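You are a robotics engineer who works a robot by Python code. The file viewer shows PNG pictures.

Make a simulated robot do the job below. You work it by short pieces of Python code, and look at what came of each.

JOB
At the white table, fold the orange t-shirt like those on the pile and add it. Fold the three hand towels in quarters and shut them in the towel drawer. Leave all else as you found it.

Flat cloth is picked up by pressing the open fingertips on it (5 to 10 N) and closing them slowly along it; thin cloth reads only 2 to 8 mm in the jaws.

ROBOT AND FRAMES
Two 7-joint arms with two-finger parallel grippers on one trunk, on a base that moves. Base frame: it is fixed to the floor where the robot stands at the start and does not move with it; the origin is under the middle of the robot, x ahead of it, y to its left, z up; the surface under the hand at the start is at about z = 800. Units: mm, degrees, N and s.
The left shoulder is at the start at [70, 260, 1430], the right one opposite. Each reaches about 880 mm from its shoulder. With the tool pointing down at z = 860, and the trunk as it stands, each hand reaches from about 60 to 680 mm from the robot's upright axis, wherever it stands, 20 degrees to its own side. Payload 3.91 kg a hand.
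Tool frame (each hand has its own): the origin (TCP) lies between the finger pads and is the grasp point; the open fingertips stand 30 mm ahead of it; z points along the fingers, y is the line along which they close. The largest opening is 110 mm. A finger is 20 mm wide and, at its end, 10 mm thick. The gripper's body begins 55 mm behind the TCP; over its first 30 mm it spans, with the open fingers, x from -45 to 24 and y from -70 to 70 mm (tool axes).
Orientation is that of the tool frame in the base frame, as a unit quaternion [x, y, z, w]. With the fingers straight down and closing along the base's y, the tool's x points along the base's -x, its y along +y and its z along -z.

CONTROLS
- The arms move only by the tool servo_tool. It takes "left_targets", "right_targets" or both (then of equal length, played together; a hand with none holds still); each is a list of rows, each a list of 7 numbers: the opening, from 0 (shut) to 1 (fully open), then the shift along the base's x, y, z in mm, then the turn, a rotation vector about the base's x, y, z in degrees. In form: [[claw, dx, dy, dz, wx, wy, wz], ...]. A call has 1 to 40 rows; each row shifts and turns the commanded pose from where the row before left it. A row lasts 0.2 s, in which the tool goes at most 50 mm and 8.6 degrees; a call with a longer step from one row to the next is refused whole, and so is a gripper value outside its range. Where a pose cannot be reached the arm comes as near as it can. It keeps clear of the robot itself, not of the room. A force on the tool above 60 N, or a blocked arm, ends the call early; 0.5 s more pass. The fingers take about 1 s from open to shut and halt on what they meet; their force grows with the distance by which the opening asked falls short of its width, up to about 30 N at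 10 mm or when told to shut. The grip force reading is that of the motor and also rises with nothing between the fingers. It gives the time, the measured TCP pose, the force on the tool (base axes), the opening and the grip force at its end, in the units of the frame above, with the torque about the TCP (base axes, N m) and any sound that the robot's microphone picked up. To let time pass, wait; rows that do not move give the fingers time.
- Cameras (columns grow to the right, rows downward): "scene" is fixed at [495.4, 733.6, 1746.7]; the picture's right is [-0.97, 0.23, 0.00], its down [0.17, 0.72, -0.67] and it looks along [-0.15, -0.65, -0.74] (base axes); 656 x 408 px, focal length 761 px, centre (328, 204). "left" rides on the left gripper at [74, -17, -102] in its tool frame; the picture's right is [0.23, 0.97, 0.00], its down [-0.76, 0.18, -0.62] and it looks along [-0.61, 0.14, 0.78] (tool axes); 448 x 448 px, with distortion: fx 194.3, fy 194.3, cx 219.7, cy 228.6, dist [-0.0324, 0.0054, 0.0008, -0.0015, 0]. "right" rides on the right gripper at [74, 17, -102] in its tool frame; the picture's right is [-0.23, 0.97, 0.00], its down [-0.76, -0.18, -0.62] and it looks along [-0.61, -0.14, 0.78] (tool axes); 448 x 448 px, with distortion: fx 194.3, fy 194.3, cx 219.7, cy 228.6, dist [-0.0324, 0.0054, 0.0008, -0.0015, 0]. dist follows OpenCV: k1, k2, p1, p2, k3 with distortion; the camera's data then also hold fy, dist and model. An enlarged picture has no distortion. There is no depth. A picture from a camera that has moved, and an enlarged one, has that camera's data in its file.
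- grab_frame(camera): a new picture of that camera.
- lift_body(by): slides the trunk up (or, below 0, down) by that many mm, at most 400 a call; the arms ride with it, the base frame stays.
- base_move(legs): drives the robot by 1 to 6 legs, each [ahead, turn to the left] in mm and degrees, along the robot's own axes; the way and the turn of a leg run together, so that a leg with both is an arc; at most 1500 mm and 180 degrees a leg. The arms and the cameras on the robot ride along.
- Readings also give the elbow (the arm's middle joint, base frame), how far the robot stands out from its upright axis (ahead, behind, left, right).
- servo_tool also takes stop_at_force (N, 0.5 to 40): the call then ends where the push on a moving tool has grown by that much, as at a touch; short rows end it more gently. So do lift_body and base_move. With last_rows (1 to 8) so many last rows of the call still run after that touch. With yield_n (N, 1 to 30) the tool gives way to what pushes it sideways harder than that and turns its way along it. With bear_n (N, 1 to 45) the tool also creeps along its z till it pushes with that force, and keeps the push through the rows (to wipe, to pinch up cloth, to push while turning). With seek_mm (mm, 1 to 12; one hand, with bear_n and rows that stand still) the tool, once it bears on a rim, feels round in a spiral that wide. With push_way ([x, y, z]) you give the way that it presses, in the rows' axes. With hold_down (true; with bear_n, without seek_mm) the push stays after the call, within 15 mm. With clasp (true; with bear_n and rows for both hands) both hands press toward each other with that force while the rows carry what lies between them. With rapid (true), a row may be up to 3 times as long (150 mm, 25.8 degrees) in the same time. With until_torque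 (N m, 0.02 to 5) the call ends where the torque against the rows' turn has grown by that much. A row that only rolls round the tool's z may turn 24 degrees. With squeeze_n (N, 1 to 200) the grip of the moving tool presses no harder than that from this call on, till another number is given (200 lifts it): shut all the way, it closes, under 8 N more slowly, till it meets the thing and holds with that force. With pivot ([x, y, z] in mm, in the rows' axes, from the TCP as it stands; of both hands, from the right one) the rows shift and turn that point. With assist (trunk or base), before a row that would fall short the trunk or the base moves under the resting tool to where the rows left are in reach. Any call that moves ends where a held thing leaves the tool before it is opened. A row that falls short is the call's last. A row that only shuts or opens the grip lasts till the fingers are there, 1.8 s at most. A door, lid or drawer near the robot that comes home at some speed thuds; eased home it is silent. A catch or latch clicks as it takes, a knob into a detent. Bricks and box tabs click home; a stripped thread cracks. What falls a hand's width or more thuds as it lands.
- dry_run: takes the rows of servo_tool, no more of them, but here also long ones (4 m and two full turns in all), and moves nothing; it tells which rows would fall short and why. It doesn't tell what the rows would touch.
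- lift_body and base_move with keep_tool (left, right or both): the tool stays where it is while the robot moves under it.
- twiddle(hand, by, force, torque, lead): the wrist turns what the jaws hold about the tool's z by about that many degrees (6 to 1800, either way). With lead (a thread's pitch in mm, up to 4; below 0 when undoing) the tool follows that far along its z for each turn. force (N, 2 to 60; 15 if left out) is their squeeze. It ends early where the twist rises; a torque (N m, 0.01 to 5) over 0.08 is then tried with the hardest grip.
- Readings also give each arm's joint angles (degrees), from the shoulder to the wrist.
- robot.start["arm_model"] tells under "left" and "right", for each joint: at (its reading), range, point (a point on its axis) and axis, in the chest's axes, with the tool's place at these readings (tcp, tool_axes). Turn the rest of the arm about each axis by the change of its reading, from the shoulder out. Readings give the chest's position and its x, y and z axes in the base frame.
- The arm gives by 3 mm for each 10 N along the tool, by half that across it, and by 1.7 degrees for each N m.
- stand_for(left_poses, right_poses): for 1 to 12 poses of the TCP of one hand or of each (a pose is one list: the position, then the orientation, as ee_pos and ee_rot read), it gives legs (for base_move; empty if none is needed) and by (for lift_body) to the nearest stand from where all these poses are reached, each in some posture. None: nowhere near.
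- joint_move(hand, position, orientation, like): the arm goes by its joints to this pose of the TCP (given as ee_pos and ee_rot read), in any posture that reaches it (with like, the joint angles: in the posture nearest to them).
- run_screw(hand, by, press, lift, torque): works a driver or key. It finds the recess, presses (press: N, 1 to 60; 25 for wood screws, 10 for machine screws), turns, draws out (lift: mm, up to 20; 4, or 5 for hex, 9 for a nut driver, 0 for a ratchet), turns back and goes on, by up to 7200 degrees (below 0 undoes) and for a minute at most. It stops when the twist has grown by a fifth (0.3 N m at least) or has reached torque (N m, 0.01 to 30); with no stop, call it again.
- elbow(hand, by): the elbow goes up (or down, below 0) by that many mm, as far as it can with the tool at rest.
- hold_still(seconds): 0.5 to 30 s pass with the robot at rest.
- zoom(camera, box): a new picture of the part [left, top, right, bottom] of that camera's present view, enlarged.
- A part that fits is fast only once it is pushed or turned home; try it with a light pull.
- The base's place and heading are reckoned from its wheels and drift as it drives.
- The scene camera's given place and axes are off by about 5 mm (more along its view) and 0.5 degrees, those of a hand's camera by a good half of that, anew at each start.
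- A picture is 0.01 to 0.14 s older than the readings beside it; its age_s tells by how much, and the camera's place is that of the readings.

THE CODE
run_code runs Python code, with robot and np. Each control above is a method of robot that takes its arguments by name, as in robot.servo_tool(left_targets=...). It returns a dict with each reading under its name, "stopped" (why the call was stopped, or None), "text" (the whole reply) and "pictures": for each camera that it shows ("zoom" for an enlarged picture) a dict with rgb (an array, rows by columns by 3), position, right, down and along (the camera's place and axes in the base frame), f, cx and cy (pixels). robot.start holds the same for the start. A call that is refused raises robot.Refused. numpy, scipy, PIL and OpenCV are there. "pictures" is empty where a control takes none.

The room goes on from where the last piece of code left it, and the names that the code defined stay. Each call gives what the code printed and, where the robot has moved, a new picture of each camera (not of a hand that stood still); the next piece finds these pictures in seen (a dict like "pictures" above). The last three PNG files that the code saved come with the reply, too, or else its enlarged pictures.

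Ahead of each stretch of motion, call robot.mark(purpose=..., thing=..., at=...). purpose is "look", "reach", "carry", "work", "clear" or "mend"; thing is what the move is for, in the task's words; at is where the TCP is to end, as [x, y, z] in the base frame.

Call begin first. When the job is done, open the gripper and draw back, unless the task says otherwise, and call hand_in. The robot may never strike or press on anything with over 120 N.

Request:
begin()

```text
The code runs in /workdir/runs/start0.
time: 0.0
left_ee_pos: [589.4, 231.3, 971.9]
left_ee_rot: [0.0, 1.0, 0.0, 0.0]
left_contact_force: [0.0, 0.0, 0.0]
left_ft_torque: [0.0, 0.0, 0.0]
left_width: 110.0
left_grasp_force: 0.1
left_joint angles: [29.4, -2.2, 0.2, 74.9, -8.2, -104.4, 8.8]
left_elbow: [282.0, 246.0, 1116.0]
right_ee_pos: [578.8, -221.7, 963.4]
right_ee_rot: [0.001, 1.0, 0.0, 0.0]
right_contact_force: [0.0, 0.0, 0.0]
right_ft_torque: [0.0, 0.0, 0.0]
right_width: 110.0
right_grasp_force: 0.1
right_joint angles: [27.8, -3.3, 2.0, 75.9, -16.2, -104.2, 15.5]
right_elbow: [273.0, -239.0, 1110.0]
trunk travel left (down, up): [-940.0, 0.0]
robot x, y, heading: [-4.4, 3.1, 0.0]
stands out: [630.0, 280.0, 320.0, 320.0]
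chest position: [0.3, -0.0, 1429.9]
chest axes: [[1.0, 0.0, -0.0002], [0.0, 1.0, 0.0], [0.0002, 0.0, 1.0]]
at 0 s; pictures: scene, right, left
```

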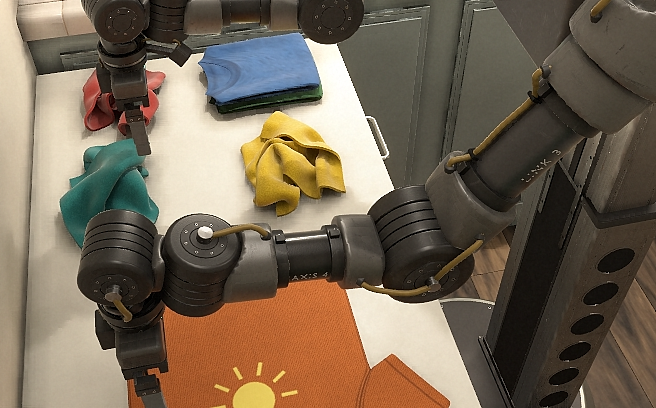

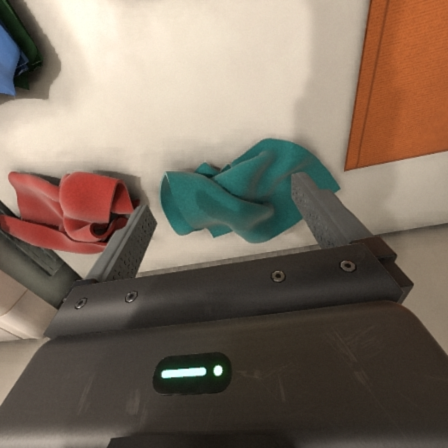

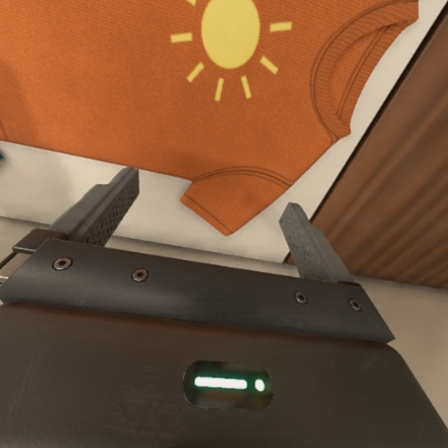

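```python
import numpy as np, cv2
from PIL import Image
print(robot.start.keys())
for k,v in robot.start['pictures'].items():
    print(k,{a:(b if a!='rgb' else b.shape) for a,b in v.items()})
print(robot.start['arm_model'])
def save(p,name,s=1):
    im=Image.fromarray(p['rgb'] if isinstance(p,dict) else p)
    if s!=1: im=im.resize((int(im.width*s),int(im.height*s)),Image.LANCZOS)
    im.save(name)
z=robot.zoom(camera='scene',box=[170,10,370,135]); print(z['text']); 
print({a:(b if a!='rgb' else b.shape) for a,b in z['pictures']['zoom'].items()})
save(z['pictures']['zoom'],'a.png')
z=robot.zoom(camera='scene',box=[0,0,656,408]); save(z['pictures']['zoom'],'b.png',1.5)
z=robot.zoom(camera='scene',box=[300,0,520,240]); save(z['pictures']['zoom'],'c.png')
```

```text
dict_keys(['stopped', 'text', 'time', 'left_ee_pos', 'left_ee_rot', 'left_contact_force', 'left_ft_torque', 'left_width', 'left_grasp_force', 'left_joint angles', 'left_elbow', 'right_ee_pos', 'right_ee_rot', 'right_contact_force', 'right_ft_torque', 'right_width', 'right_grasp_force', 'right_joint angles', 'right_elbow', 'trunk travel left (down, up)', 'robot x, y, heading', 'stands out', 'chest position', 'chest axes', 'pictures', 'arm_model'])
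scene {'position': array([ 495.4,  733.6, 1746.7]), 'right': array([-0.9743,  0.2254,  0.    ]), 'down': array([ 0.1677,  0.7247, -0.6684]), 'along': array([-0.1507, -0.6512, -0.7438]), 'f': 761.3, 'cx': 328.0, 'cy': 204.0, 'age_s': 0.082, 'rgb': (408, 656, 3)}
right {'position': array([ 505.4, -204.5, 1065.6]), 'right': array([ 2.270e-01,  9.739e-01, -2.000e-04]), 'down': array([ 0.7618, -0.1774,  0.6231]), 'along': array([ 0.6068, -0.1416, -0.7821]), 'f': 194.3, 'cx': 219.7, 'cy': 228.6, 'fy': 194.3, 'dist': array([-0.0324,  0.0054,  0.0008, -0.0015,  0.    ]), 'model': 'radial', 'age_s': 0.04, 'rgb': (448, 448, 3)}
left {'position': array([ 515.9,  214.5, 1074.2]), 'right': array([-2.286e-01,  9.736e-01, -5.000e-04]), 'down': array([0.7612, 0.1789, 0.6234]), 'along': array([ 0.6069,  0.1422, -0.7819]), 'f': 194.3, 'cx': 219.7, 'cy': 228.6, 'fy': 194.3, 'dist': array([-0.0324,  0.0054,  0.0008, -0.0015,  0.    ]), 'model': 'radial', 'age_s': 0.05, 'rgb': (448, 448, 3)}
{'left': {'at': [29.35, -2.23, 0.23, 74.91, -8.21, -104.38, 8.84], 'range': [[-66.0, 170.0], [-23.0, 147.0], [-147.0, 147.0], [2.0, 144.0], [-84.0, 84.0], [-115.0, 115.0], [-172.0, 172.0]], 'point': [[69.7, 187.8, 0.1], [69.7, 260.1, 0.1], [125.4, 255.7, -98.8], [282.2, 245.6, -314.3], [514.7, 242.9, -287.1], [588.9, 231.4, -267.8], [588.9, 231.4, -322.8]], 'axis': [[0.0, -1.0, 0.0], [0.8715, 0.0, 0.4903], [-0.4899, 0.0389, 0.8709], [-0.0155, -0.9992, 0.0358], [-0.2461, 0.0386, 0.9685], [-0.1537, -0.9881, 0.0003], [-0.0007, 0.0004, 1.0]], 'slides': [False, False, False, False, False, False, False], 'tcp': [589.0, 231.3, -457.8], 'tool_axes': [[-1.0, 0.0, -0.0007], [0.0, 1.0, -0.0004], [0.0007, -0.0004, -1.0]]}, 'right': {'at': [27.76, -3.35, 2.0, 75.94, -16.15, -104.18, 15.54], 'range': [[-66.0, 170.0],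 [-23.0, 147.0], [-147.0, 147.0], [2.0, 144.0], [-84.0, 84.0], [-115.0, 115.0], [-172.0, 172.0]], 'point': [[69.7, -187.8, 0.1], [69.7, -260.2, 0.1], [122.5, -253.5, -100.2], [273.2, -239.1, -319.8], [506.0, -241.7, -295.2], [578.5, -221.6, -276.2], [578.5, -221.6, -331.2]], 'axis': [[0.0, -1.0, 0.0], [-0.8848, 0.0, -0.4659], [0.4651, 0.0584, -0.8833], [-0.0037, -0.9977, -0.0679], [0.2362, 0.0651, -0.9695], [0.2668, -0.9638, 0.0003], [0.0001, -0.0003, -1.0]], 'slides': [False, False, False, False, False, False, False], 'tcp': [578.5, -221.6, -466.2], 'tool_axes': [[-1.0, 0.0012, -0.0001], [0.0012, 1.0, -0.0003], [0.0001, -0.0003, -1.0]]}}
3.26 times; it has an f, cx and cy of its own
{'position': array([ 495.4,  733.6, 1746.7]), 'right': array([-0.9743,  0.2254,  0.    ]), 'down': array([ 0.1677,  0.7247, -0.6684]), 'along': array([-0.1507, -0.6512, -0.7438]), 'f': 2485.0, 'cx': 517.3, 'cy': 633.2, 'age_s': 0.082, 'rgb': (408, 656, 3)}
at 0 s; pictures: a.png, b.png, c.png
```

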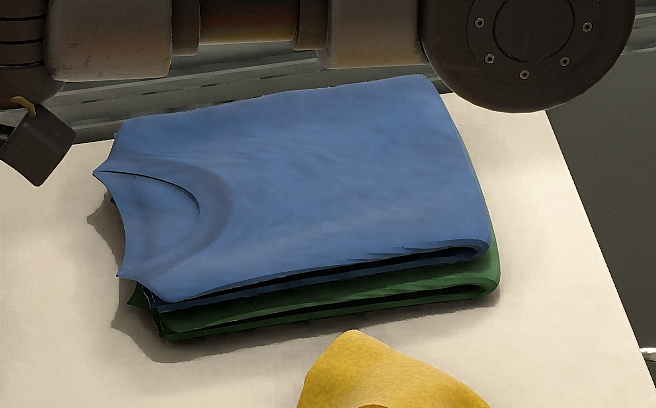

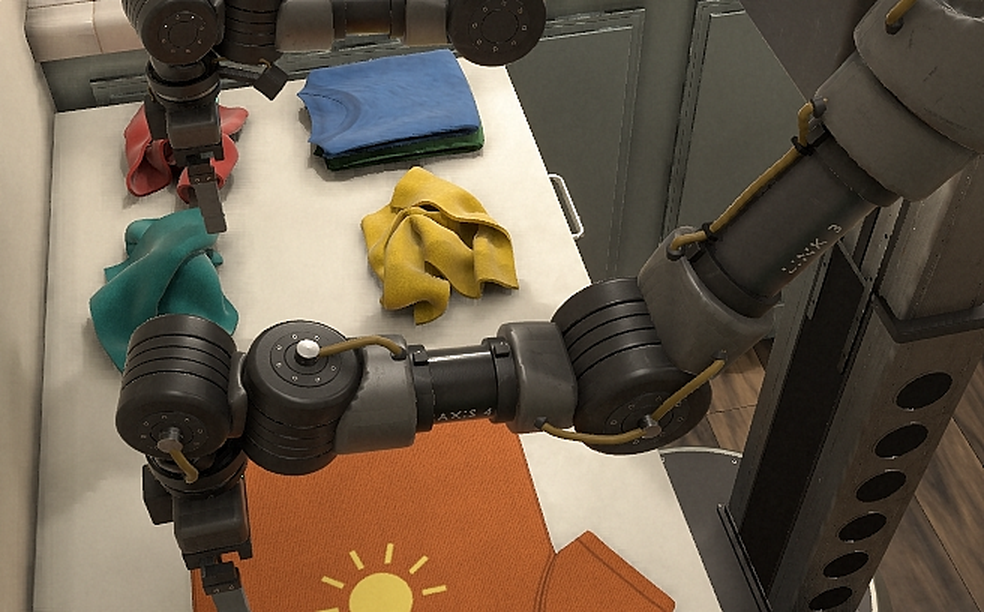

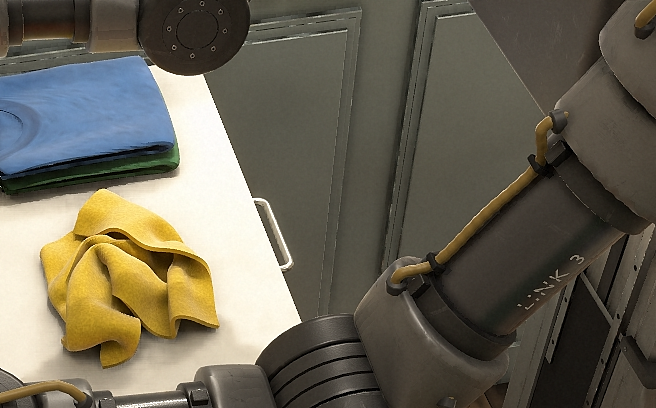

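```python
def proj(p,P):
    P=np.asarray(P,float); d=P-p['position']
    x=d@p['right']; y=d@p['down']; z=d@p['along']
    z=np.where(z<1e-3,np.nan,z)
    a=x/z;b=y/z
    if 'dist' in p and p.get('dist') is not None:
        k1,k2,p1,p2,k3=p['dist']; r2=a*a+b*b
        rad=1+k1*r2+k2*r2**2+k3*r2**3
        a,b=a*rad+2*p1*a*b+p2*(r2+2*a*a), b*rad+p1*(r2+2*b*b)+2*p2*a*b
    return np.stack([p['f']*a+p['cx'],p.get('fy',p['f'])*b+p['cy']],-1)
def ray(p,u,v):
    if 'dist' in p and p.get('dist') is not None:
        K=np.array([[p['f'],0,p['cx']],[0,p.get('fy',p['f']),p['cy']],[0,0,1]])
        a,b=cv2.undistortPointsIter(np.array([[[u,v]]],float),K,np.array(p['dist'],float),None,None,(3,50,1e-8))[0,0]
    else:
        a=(u-p['cx'])/p['f'];b=(v-p['cy'])/p['f']
    d=a*p['right']+b*p['down']+p['along']; return d/np.linalg.norm(d)
def hit(p,u,v,z=800):
    d=ray(p,u,v); t=(z-p['position'][2])/d[2]; return np.round(p['position']+t*d,1)
def tri(obs):
    A=np.zeros((3,3));b=np.zeros(3)
    for p,u,v in obs:
        d=ray(p,u,v);M=np.eye(3)-np.outer(d,d);A+=M;b+=M@p['position']
    X=np.linalg.solve(A,b)
    return np.round(X,1),[round(float(np.linalg.norm(np.cross(X-p['position'],ray(p,u,v)))),1) for p,u,v in obs]
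def ortho(p,xr=(100,850),yr=(-750,600),z=800,s=1.0,grid=50,name=None):
    # picture: up=+x, left=+y
    xs=np.arange(xr[1],xr[0],-1/s); ys=np.arange(yr[1],yr[0],-1/s)
    Y,X=np.meshgrid(ys,xs)
    uv=proj(p,np.stack([X,Y,np.full_like(X,z)],-1)); uv=np.nan_to_num(uv,nan=-1e4)
    im=cv2.remap(p['rgb'],uv[...,0].astype('f4'),uv[...,1].astype('f4'),cv2.INTER_CUBIC)
    if grid:
        ov=im.copy()
        for x in range(int(np.ceil(xr[0]/grid))*grid,int(xr[1])+1,grid):
            r=int(round((xr[1]-x)*s)); cv2.line(ov,(0,r),(im.shape[1],r),(0,255,255) if x%100==0 else (255,255,255),1)
        for y in range(int(np.ceil(yr[0]/grid))*grid,int(yr[1])+1,grid):
            c=int(round((yr[1]-y)*s)); cv2.line(ov,(c,0),(c,im.shape[0]),(0,255,255) if y%100==0 else (255,255,255),1)
        im=cv2.addWeighted(ov,0.3,im,0.7,0)
        g=100 if s<1.3 else 50
        for x in range(int(np.ceil(xr[0]/g))*g,int(xr[1])+1,g):
            r=int(round((xr[1]-x)*s)); cv2.putText(im,str(x),(2,r-2),0,0.4,(255,0,255),1,cv2.LINE_AA)
        for y in range(int(np.ceil(yr[0]/g))*g,int(yr[1])+1,g):
            c=int(round((yr[1]-y)*s)); cv2.putText(im,str(y),(c+2,12),0,0.4,(255,0,255),1,cv2.LINE_AA)
    if name: Image.fromarray(im).save(name)
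    return im
S0=robot.start['pictures']
for n in ['scene','left','right']:
    ortho(S0[n],name=n+'_o.png',s=0.9);
```

```text
at 0 s; pictures: scene_o.png, left_o.png, right_o.png
```

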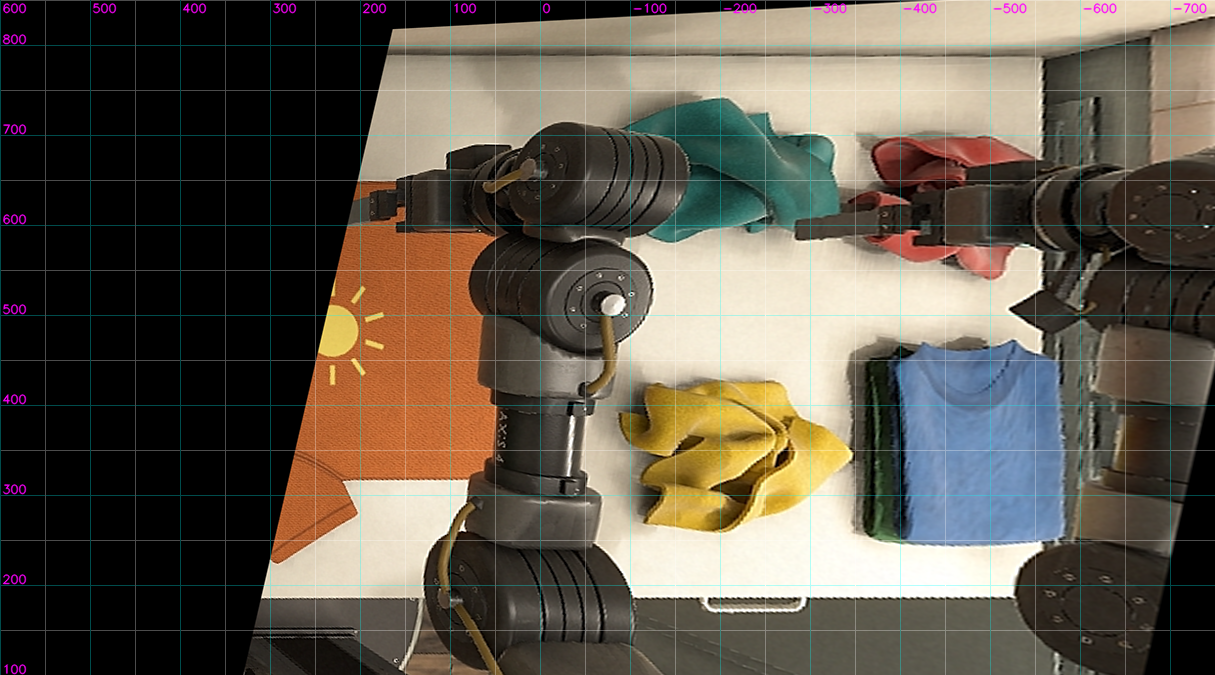

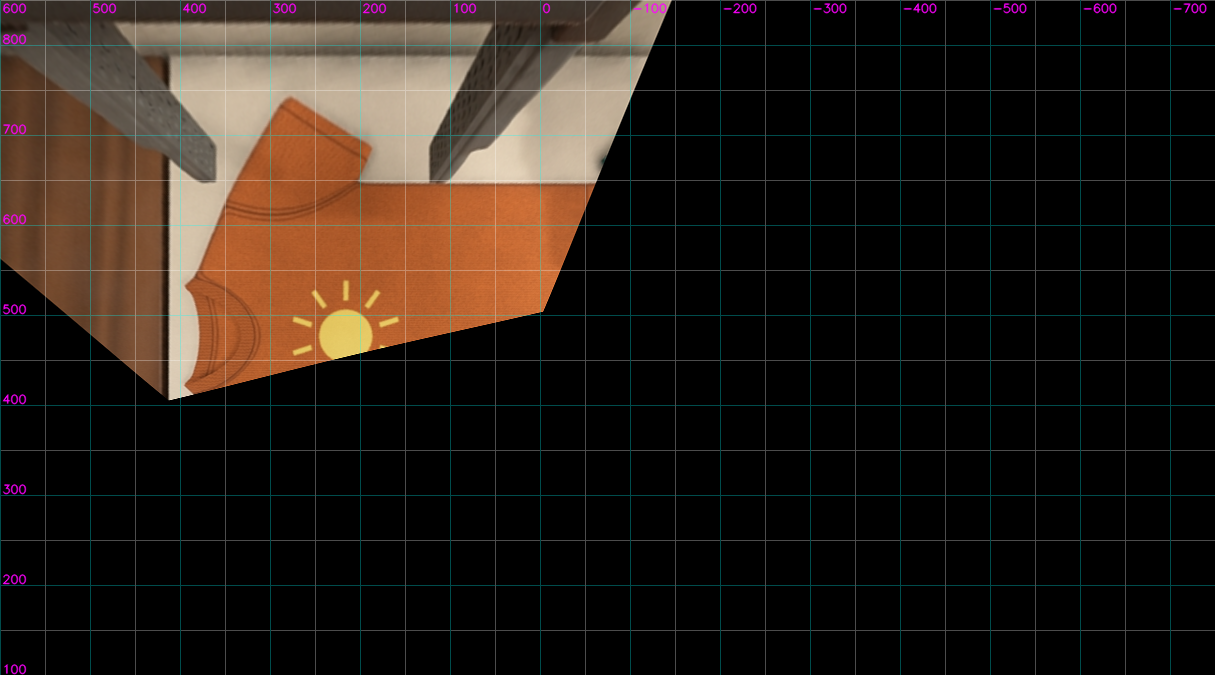

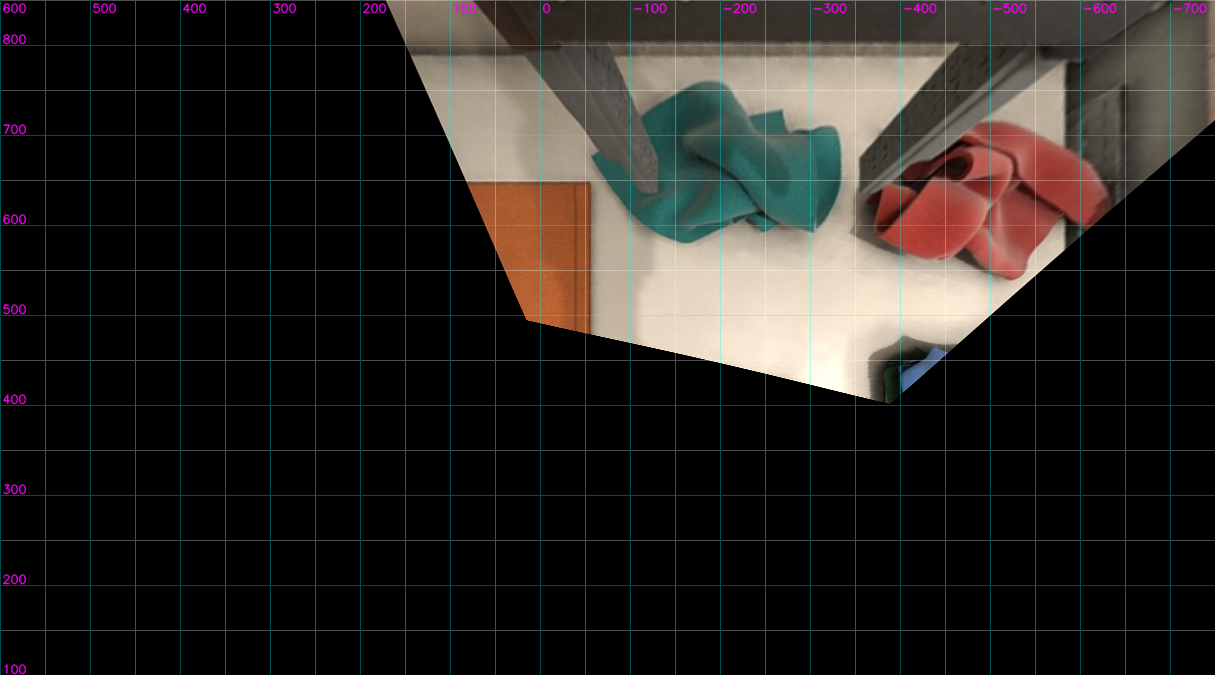

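```python
def zm(cam,box,name,s=1.5):
    z=robot.zoom(camera=cam,box=box)['pictures']['zoom']; save(z,name,s); return z
z1=zm('scene',[185,45,285,120],'a.png',1.8)
z2=zm('scene',[250,45,350,120],'b.png',1.8)
z3=zm('left',[270,0,448,170],'c.png',1.8)
```

```text
at 0 s; pictures: a.png, b.png, c.png
```

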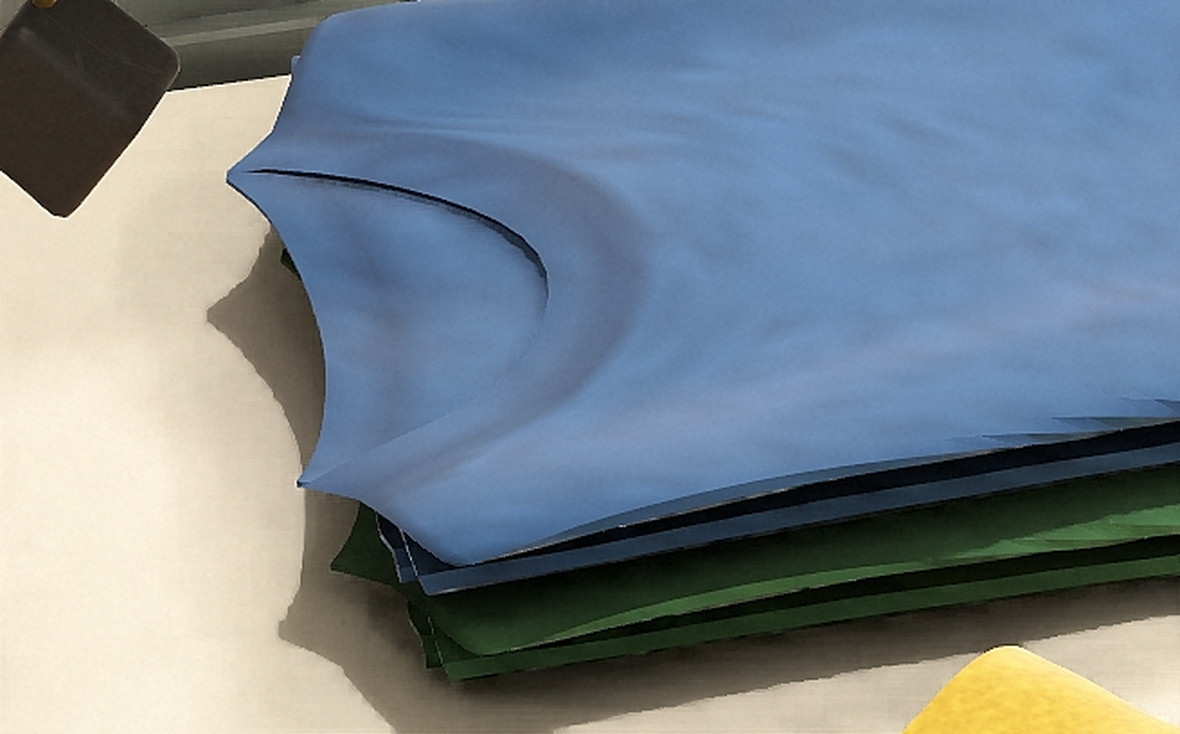

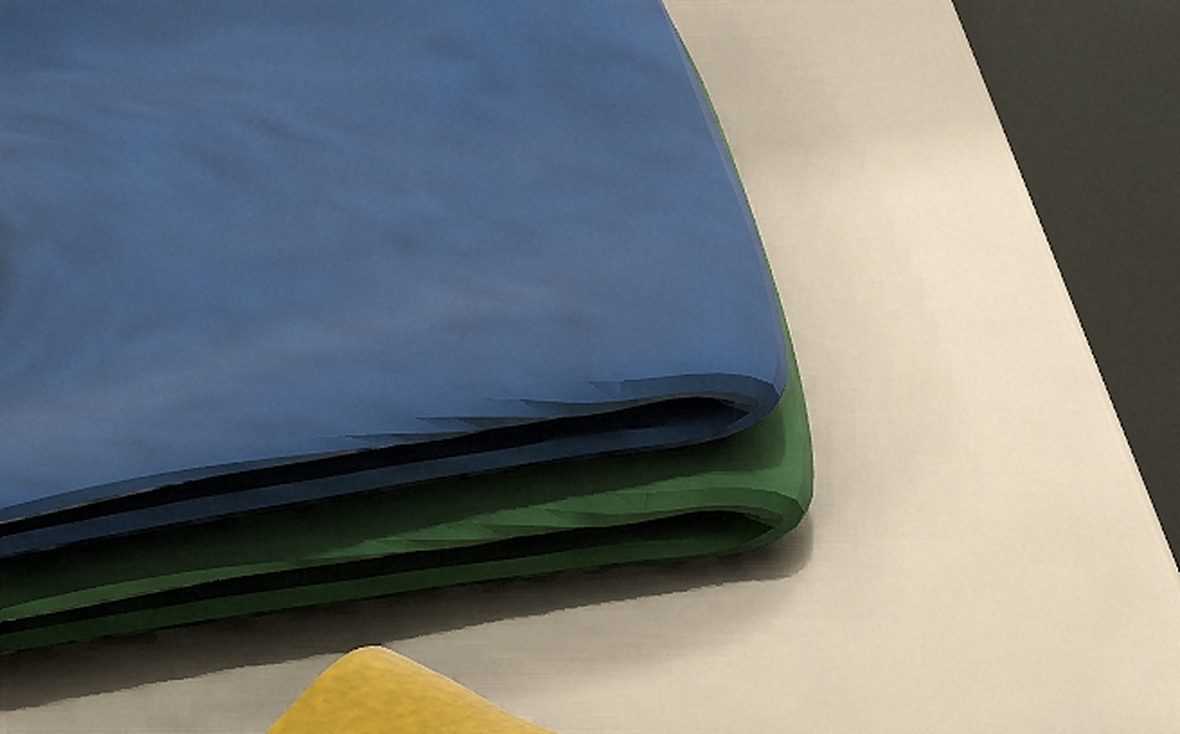

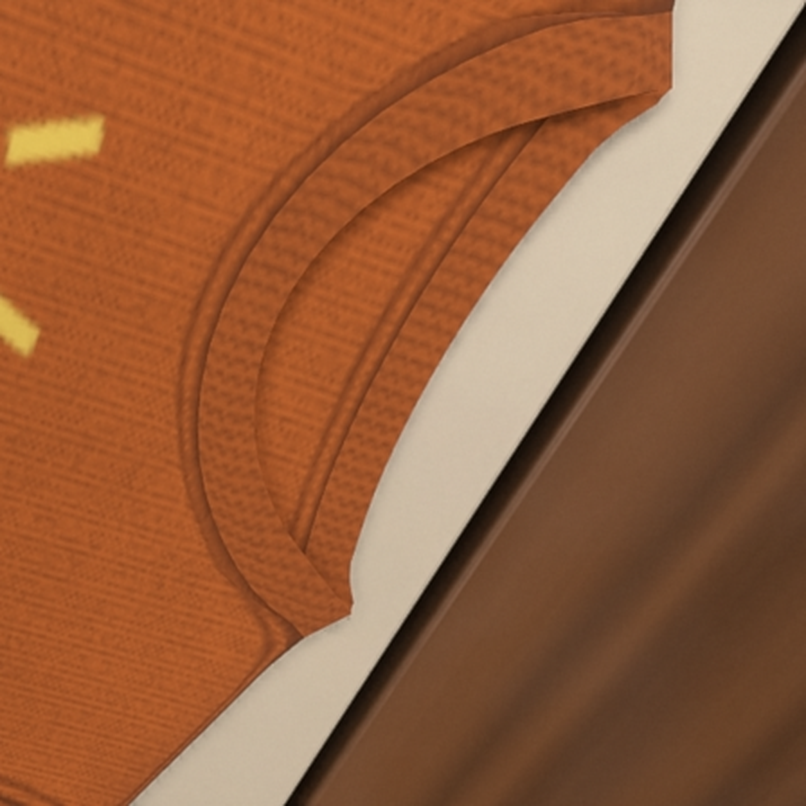

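```python
z1=zm('scene',[340,90,440,180],'a.png',1.3)
z2=zm('scene',[400,230,656,408],'b.png',1.5)
z3=zm('scene',[40,50,200,260],'c.png',1.5)
```

```text
at 0 s; pictures: a.png, b.png, c.png
```

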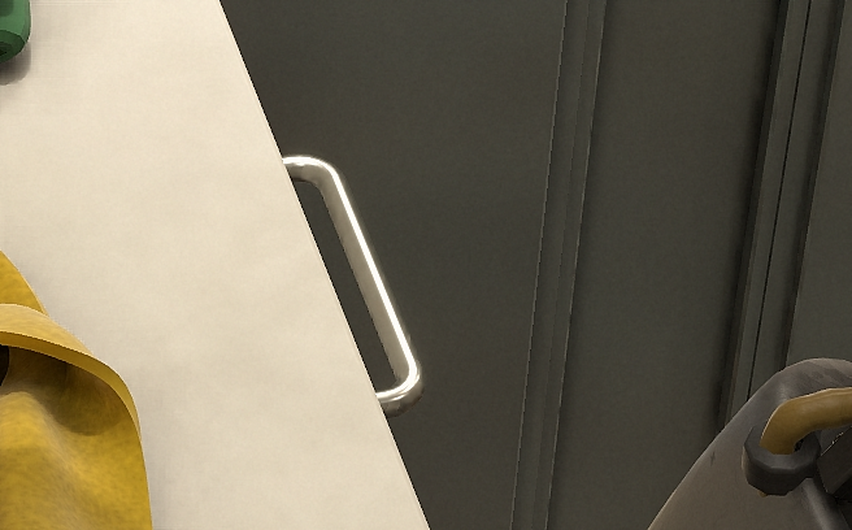

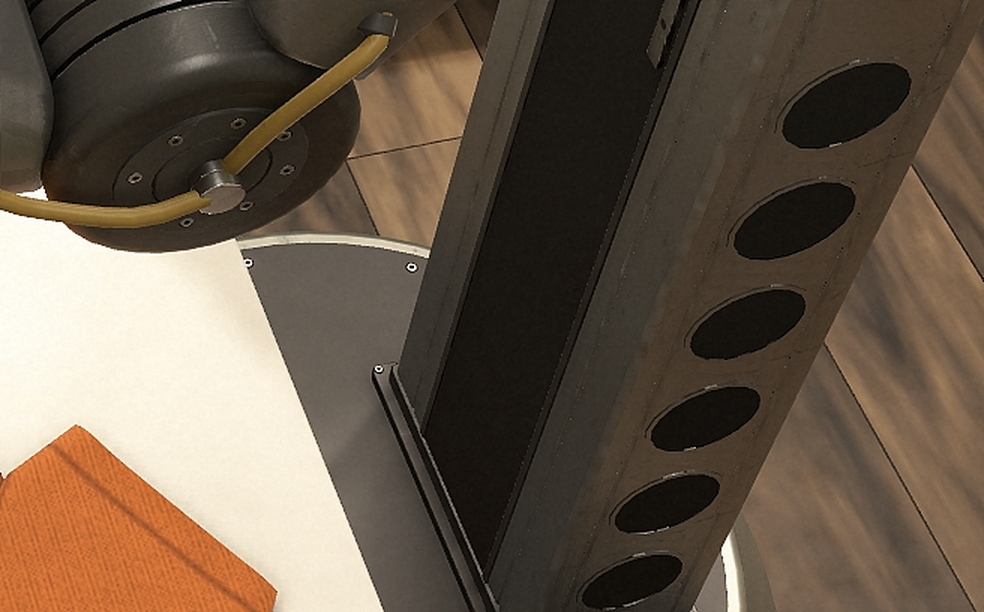

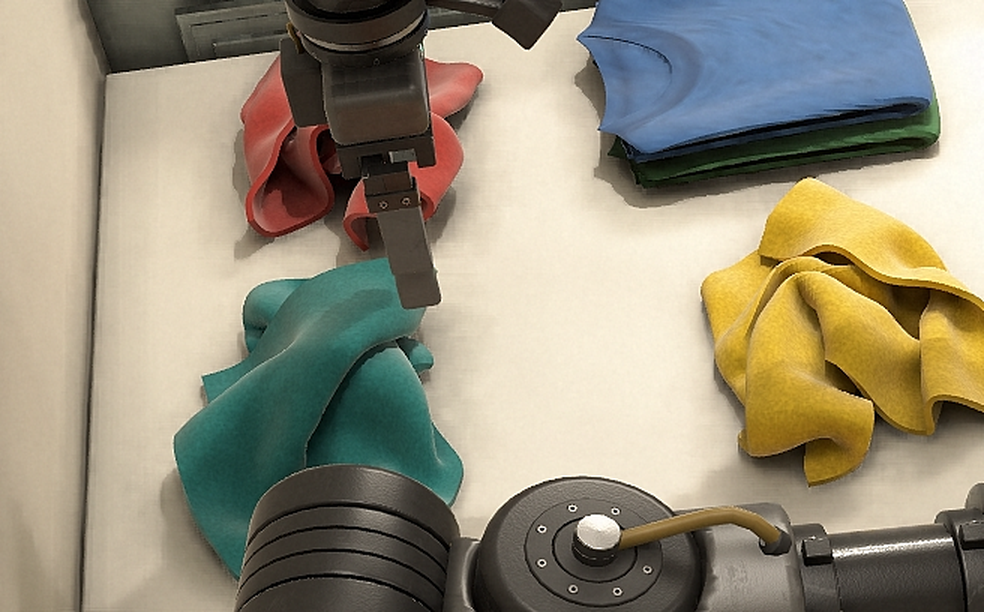

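```python
from scipy.spatial.transform import Rotation as Rot, Slerp
from scipy.interpolate import PchipInterpolator, CubicSpline
R0=Rot.from_quat([0,1,0,0])
def ori(yaw=0,lean=0,ldir=0):
    # fingers down, turned by yaw; gripper body leans by `lean` toward azimuth ldir
    a=np.radians(ldir); ax=np.array([-np.sin(a),np.cos(a),0])
    return Rot.from_rotvec(ax*np.radians(lean))*Rot.from_euler('z',yaw,degrees=True)*R0
ST={'r':robot.start}; CL={'left':1.0,'right':1.0}
def upd(r):
    if 'left_ee_pos' in r: ST['r']=r
    return r
def pose(h): r=ST['r']; return np.array(r[h+'_ee_pos'],float),Rot.from_quat(r[h+'_ee_rot'])
def tip(h): p,R=pose(h); return p+R.apply([0,0,30])
def W(t,R,w):  # waypoint from the fingertip point, opening in mm
    return (np.array(t,float)-R.apply([0,0,30]),R,w/110.)
def T(p,R,w): return (np.array(p,float),R,w/110.)
def plan(wp,v=45,w=8,start=None,ease=True):
    hands=list(wp); n=len(wp[hands[0]])
    K={}
    for h in hands:
        s=(start or {}).get(h) or (*pose(h),CL[h]); K[h]=[s]+list(wp[h])
    vs=np.broadcast_to(v,(n,))
    d=[]
    for i in range(n):
        m=0.3
        for h in hands:
            a,b=K[h][i],K[h][i+1]
            m=max(m,np.linalg.norm(b[0]-a[0])/vs[i],np.degrees((b[1]*a[1].inv()).magnitude())/w,abs(b[2]-a[2])/0.2)
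        d.append(m)
    t=np.r_[0,np.cumsum(d)]; N=max(1,int(np.ceil(t[-1]+(1 if ease else 0))))
    while True:
        sp=np.ones(N)
        if ease and N>=3: sp[0]=sp[-1]=0.5
        u=np.r_[0,np.cumsum(sp)]; u=np.minimum(u/u[-1]*t[-1],t[-1]); out={}; ok=True
        for h in hands:
            P=np.array([k[0] for k in K[h]])
            pp=PchipInterpolator(t,P)(u) if n>1 else P[0]+np.outer(u/t[-1],P[1]-P[0])
            rr=Slerp(t,Rot.concatenate([k[1] for k in K[h]]))(u); cc=np.interp(u,t,[k[2] for k in K[h]])
            dp=np.diff(pp,axis=0); dr=np.degrees((rr[1:]*rr[:-1].inv()).as_rotvec())
            if np.linalg.norm(dp,axis=1).max()>49.5 or np.linalg.norm(dr,axis=1).max()>8.5: ok=False
            out[h]=np.c_[np.clip(cc[1:],0,1),dp,dr].tolist()
        if ok: return out
        N+=1
def show(r):
    s='t=%.1f stop=%s'%(r.get('time',0),r.get('stopped'))
    for h in ['left','right']:
        s+='\n %s tip=%s F=%s w=%s g=%s J=%s el=%s'%(h[0],np.round(tip(h),1),r.get(h+'_contact_force'),r.get(h+'_width'),r.get(h+'_grasp_force'),np.round(r.get(h+'_joint angles')).astype(int),r.get(h+'_elbow'))
    print(s)
    keys=[k for k in r if k not in robot.start]
    for k in keys: print('  ',k,':',r[k])
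    for l in r['text'].split('\n'):
        if l.split(':')[0] not in r: print('  >',l)
def run(rows,quiet=False,**kw):
    N=len(next(iter(rows.values())))
    for i in range(0,N,40):
        r=upd(robot.servo_tool(**{h+'_targets':rows[h][i:i+40] for h in rows},**kw))
        for h in rows: CL[h]=rows[h][i:i+40][-1][0]
        if r['stopped']: break
    if not quiet or r['stopped']: show(r)
    return r
def go(left=None,right=None,v=45,w=8,quiet=False,ease=True,**kw):
    wp={h:x for h,x in [('left',left),('right',right)] if x}
    return run(plan(wp,v,w,ease=ease),quiet,**kw)
def dry(left=None,right=None):
    a={}
    for h,x in [('left',left),('right',right)]:
        if not x: continue
        p,R=pose(h); rows=[]
        for q,Q,c in x:
            rows.append([c,*(q-p),*np.degrees((Q*R.inv()).as_rotvec())]); p,R=q,Q
        a[h+'_targets']=rows
    print(robot.dry_run(**a)['text'])
def mark(purpose,thing,at): robot.mark(purpose=purpose,thing=thing,at=[float(round(x)) for x in at])
def seq(y,yaw):
    return [W([566,y,870],ori(yaw),50),W([566,y,800],ori(yaw),50),W([600,y,950],ori(yaw),0),W([700,y,1140],ori(yaw),0),W([520,y,965],ori(yaw,20,180),0),W([350,y,820],ori(yaw,40,180),0),W([310,y,880],ori(yaw,40,180),30)]
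dry(seq(347,-90),seq(-37,90))
```

```text
every row is in reach
at 0 s; pictures: scene
```

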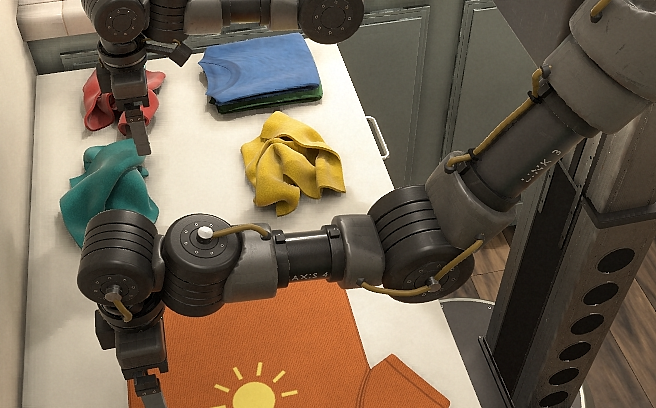

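```python
mark('reach','orange t-shirt',[566,347,830])
r=go([W([566,347,870],ori(-90),50)],[W([566,-37,870],ori(90),50)])
P1={n:robot.grab_frame(camera=n)['pictures'][n] for n in ['left','right','scene']}
a=ortho(P1['left'],xr=(180,800),yr=(-150,450),s=1);b=ortho(P1['right'],xr=(180,800),yr=(-150,450),s=1)
save(np.hstack([a,b]),'a.png')
```

```text
t=4.2 stop=None
 l tip=[565.6 346.6 869.5] F=[0.0, 0.0, 0.0] w=49.1 g=0.0 J=[ 32  11  11  55 -64 -86 -41] el=[292.0, 341.0, 1133.0]
 r tip=[565.6 -37.5 869.4] F=[0.1, -0.2, 0.0] w=49.1 g=0.0 J=[ 37 -10 -20  47 -42 -83 -26] el=[317.0, -187.0, 1151.0]
   left joints allow a turn about the tool's z of : [220.0, -360.0]
   right joints allow a turn about the tool's z of : [80.0, -250.0]
at 4 s; pictures: scene, right, left, a.png
```

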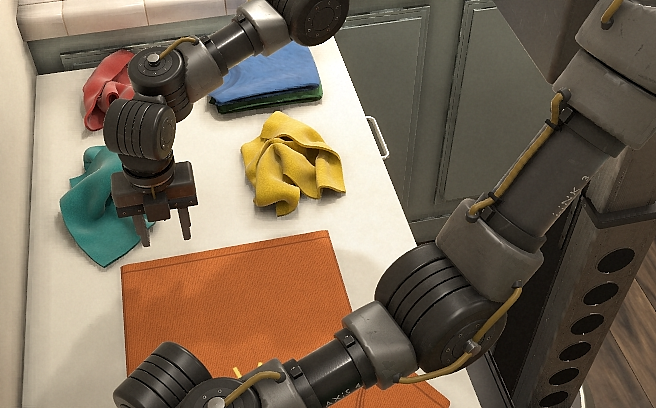

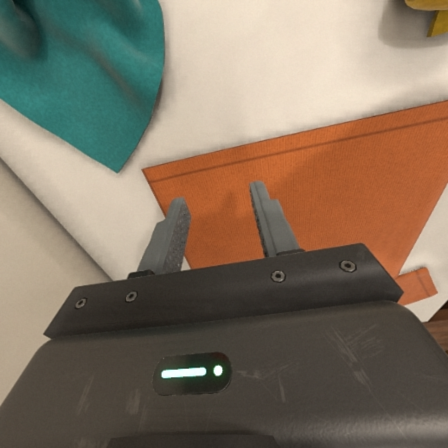

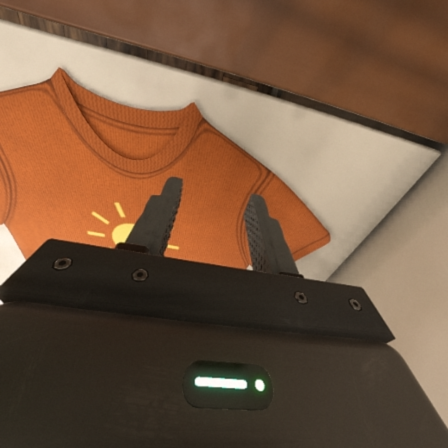

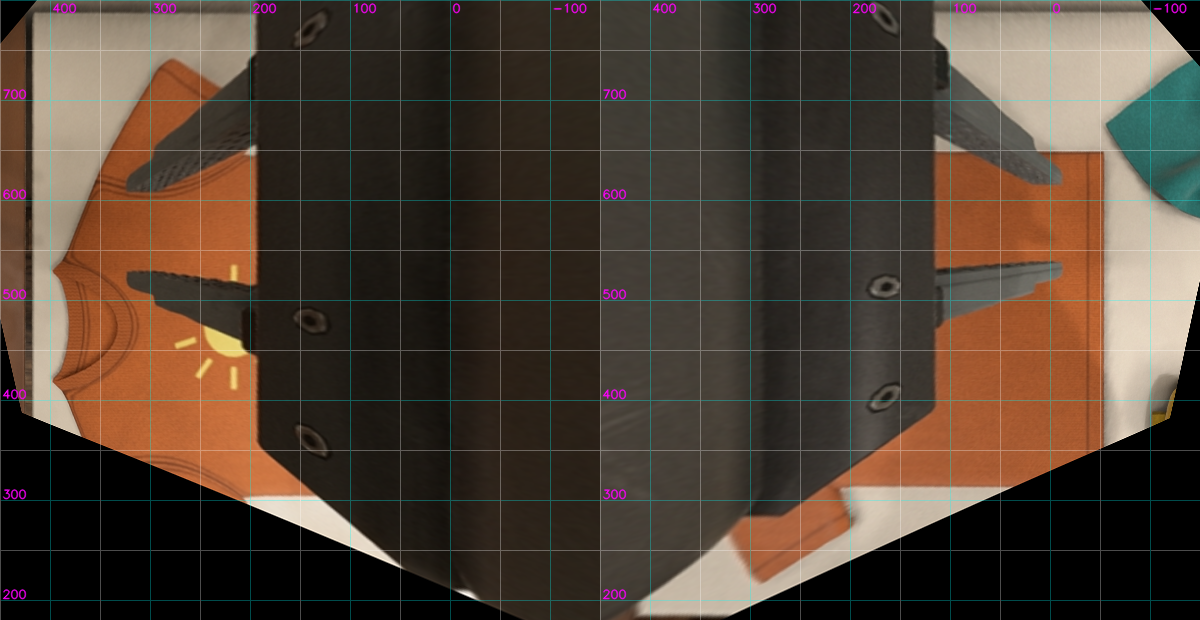

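```python
def pinch(hands,n=7,rows=8,pre=2,quiet=False,w1=0,drift=None):
    R={}
    for h in hands:
        c0=CL[h]; d=np.zeros(3) if not drift else np.array(drift[h],float)/rows
        R[h]=[[c0,0,0,0,0,0,0]]*pre+[[max(0,c0+(w1/110-c0)*(i+1)/rows),*d,0,0,0] for i in range(rows)]+[[w1/110,0,0,0,0,0,0]]
    return run(R,quiet,bear_n=n)
r=go([W([566,350,804],ori(-90),50)],[W([566,-37,804],ori(90),50)],v=30)
r=pinch(['left','right'],pre=4)
```

```text
t=5.5 stop=None
 l tip=[566.2 350.5 804.3] F=[0.2, -0.1, 0.0] w=49.1 g=0.0 J=[ 33  15  -5  41 -46 -68 -51] el=[297.0, 356.0, 1141.0]
 r tip=[566.6 -35.6 804.7] F=[-0.1, -0.1, 0.0] w=49.1 g=0.1 J=[ 43 -12 -29  22 -27 -64 -37] el=[341.0, -167.0, 1181.0]
   left joints allow a turn about the tool's z of : [220.0, -360.0]
   right joints allow a turn about the tool's z of : [60.0, -140.0]
t=19.5 stop=None
 l tip=[566.6 349.9 802.5] F=[-0.6, -0.6, 6.8] w=4.0 g=30.4 J=[ 34  15  -6  40 -45 -67 -51] el=[300.0, 356.0, 1143.0]
 r tip=[566.8 -35.9 802.3] F=[0.7, 0.9, 7.0] w=4.5 g=10.6 J=[ 44 -13 -29  20 -25 -62 -38] el=[344.0, -163.0, 1185.0]
   left_mean force : [-0.27, -0.2, 6.8]
   right_mean force : [0.06, 0.01, 6.83]
   left joints allow a turn about the tool's z of : [220.0, -360.0]
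   right joints allow a turn about the tool's z of : [50.0, -140.0]
at 20 s; pictures: scene, right, left
```

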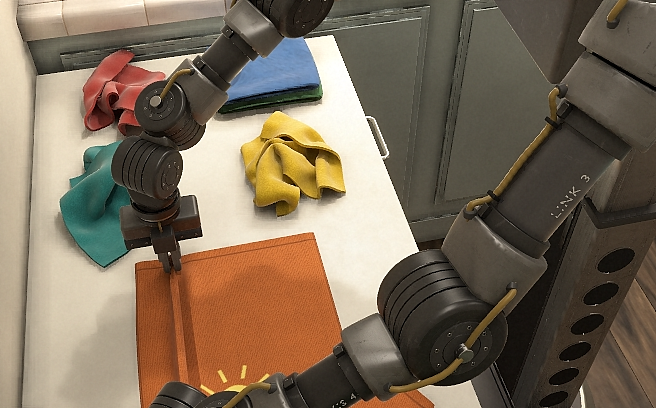

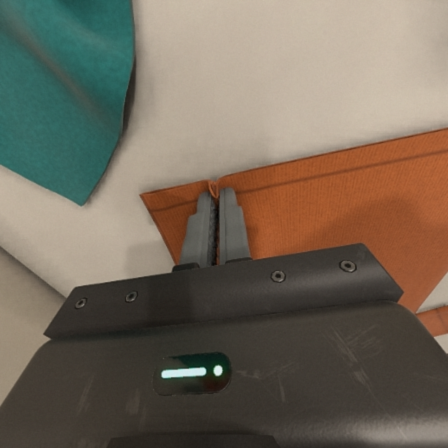

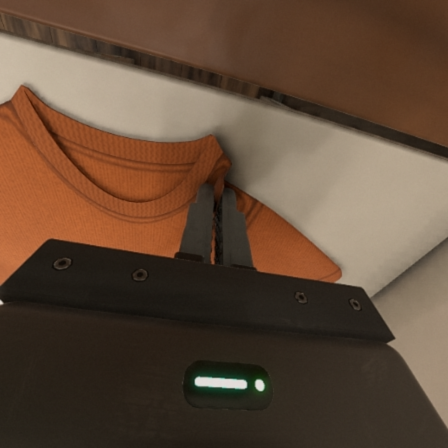

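```python
mark('work','orange t-shirt',[700,350,1170])
def s(y,yaw): return [W([575,y,900],ori(yaw),0),W([640,y,1060],ori(yaw),0),W([690,y,1140],ori(yaw),0)]
r=go(s(350,-90),s(-36,90),v=35)
```

```text
t=24.7 stop=None
 l tip=[ 689.6  350.3 1136.4] F=[0.1, -0.6, -0.3] w=4.0 g=30.2 J=[  97   14 -130   32  -74   36   21] el=[443.0, 326.0, 1454.0]
 r tip=[ 689.8  -36.1 1137. ] F=[-0.2, 0.5, -0.2] w=4.3 g=9.9 J=[  68  -17    3   34  -39 -105  -38] el=[417.0, -151.0, 1318.9]
   left joints allow a turn about the tool's z of : [210.0, -160.0]
   right joints allow a turn about the tool's z of : [10.0, -150.0]
at 25 s; pictures: scene, right, left
```

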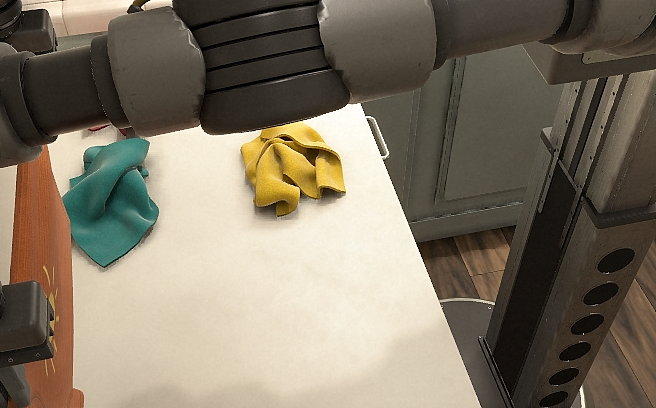

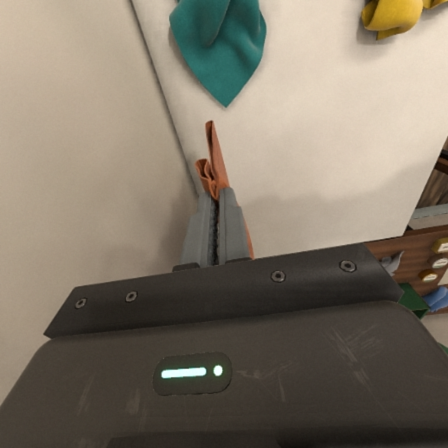

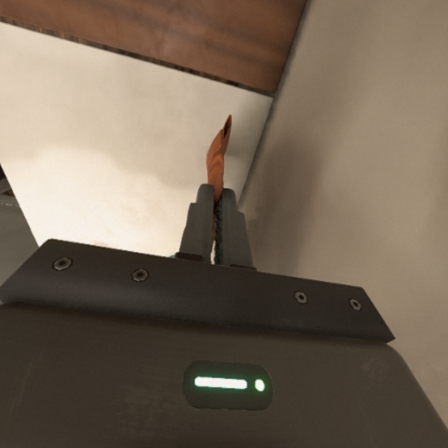

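```python
P2=dict(seen)
z1=zm('right',[358,190,448,330],'a.png',2)
z2=zm('scene',[0,250,160,408],'b.png',1.3)
print(hit(seen['scene'],84,395,800),hit(seen['scene'],78,390,800))
for u,v in [(440,245),(440,262),(438,278),(392,262),(410,300)]: print(ray(seen['right'],u,v).round(3))
print(seen['right']['position'])
```

```text
[706.9 171.1 800. ] [714.8 161.5 800. ]
[-0.641  0.606 -0.472]
[-0.628  0.647 -0.433]
[-0.61   0.686 -0.397]
[-0.524  0.693 -0.494]
[-0.529  0.763 -0.372]
[ 672.2 -109.  1269.2]
at 27 s; pictures: a.png, b.png
```

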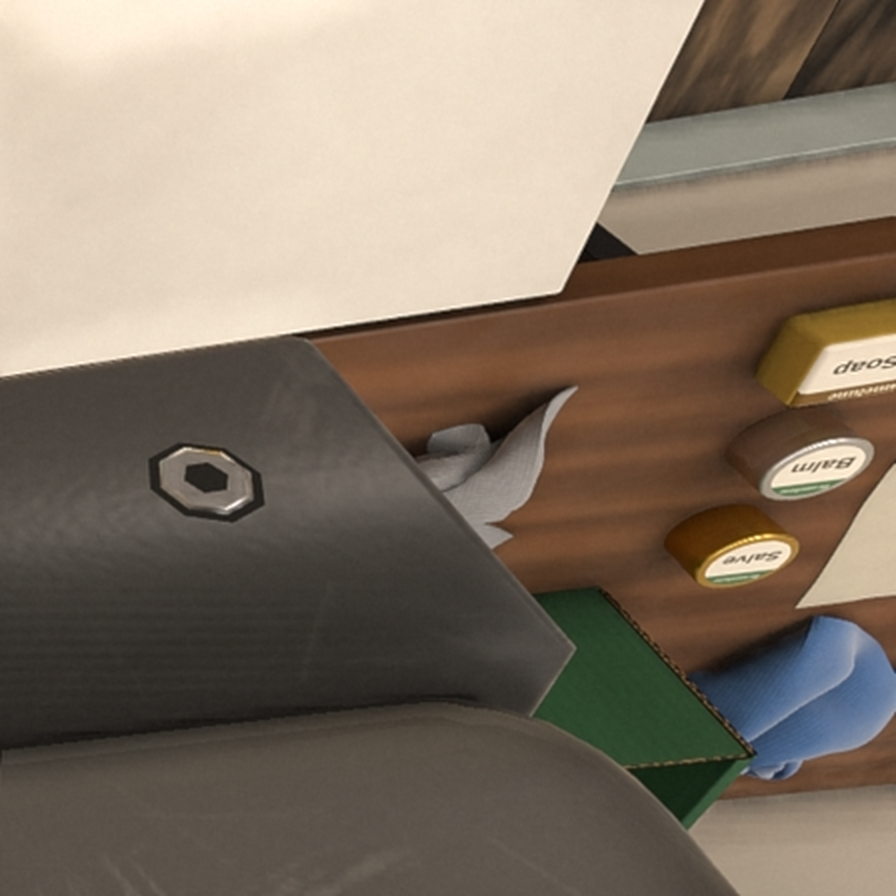

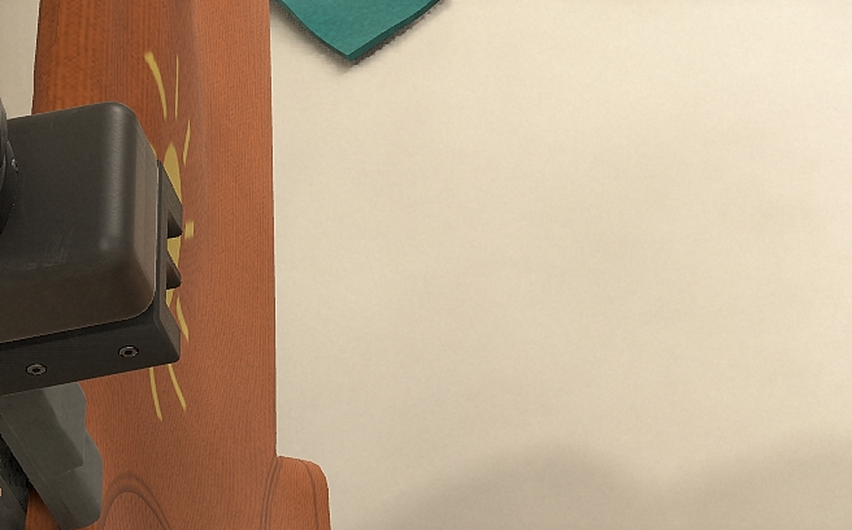

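```python
def s(y,yaw): return [W([655,y,1112],ori(yaw,2,180),0),W([500,y,960],ori(yaw,18,180),0),W([400,y,865],ori(yaw,32,180),0),W([345,y,822],ori(yaw,40,180),0)]
rows=plan({'left':s(350,-90),'right':s(-36,90)},v=30)
t=robot.dry_run(left_targets=rows['left'],right_targets=rows['right'])['text']; print(t)
if t.startswith('every'):
    mark('work','orange t-shirt',[326,350,845])
    r=run(rows)
```

```text
every row is in reach
t=31.7 stop=None
 l tip=[344.4 350.6 822.2] F=[-0.5, -3.3, 0.7] w=3.8 g=30.5 J=[  30   52 -121  103   51  -46  -20] el=[184.0, 544.0, 1205.0]
 r tip=[344.5 -36.1 822. ] F=[-0.4, 1.2, -0.4] w=4.1 g=9.0 J=[  44    6 -132   95   19  -88   23] el=[318.0, -278.0, 1143.0]
   left joints allow a turn about the tool's z of : [160.0, -210.0]
   right joints allow a turn about the tool's z of : [270.0, -270.0]
at 32 s; pictures: scene, right, left
```

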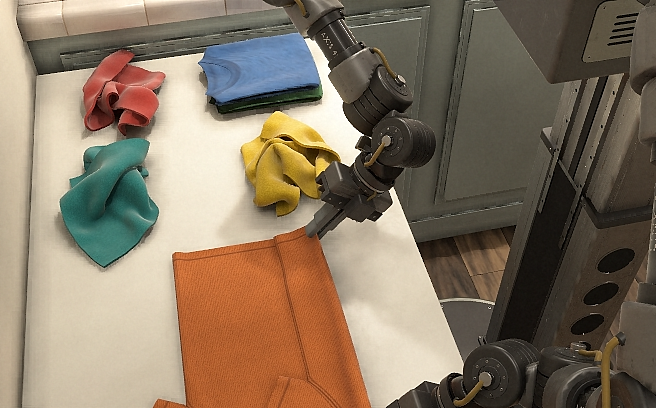

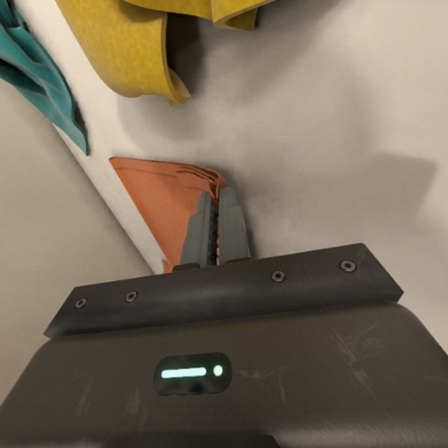

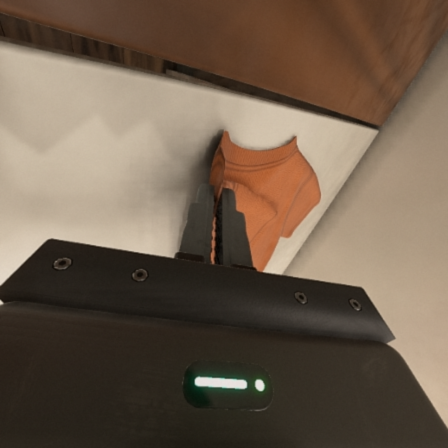

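```python
P3=dict(seen)
a=ortho(P3['scene'],xr=(200,780),yr=(-150,450),s=1,z=802);b=ortho(P3['left'],xr=(200,780),yr=(-150,450),s=1,z=802);c=ortho(P3['right'],xr=(200,780),yr=(-150,450),s=1,z=802)
save(np.hstack([a,b]),'a.png');save(c,'b.png')
```

```text
at 32 s; pictures: a.png, b.png
```

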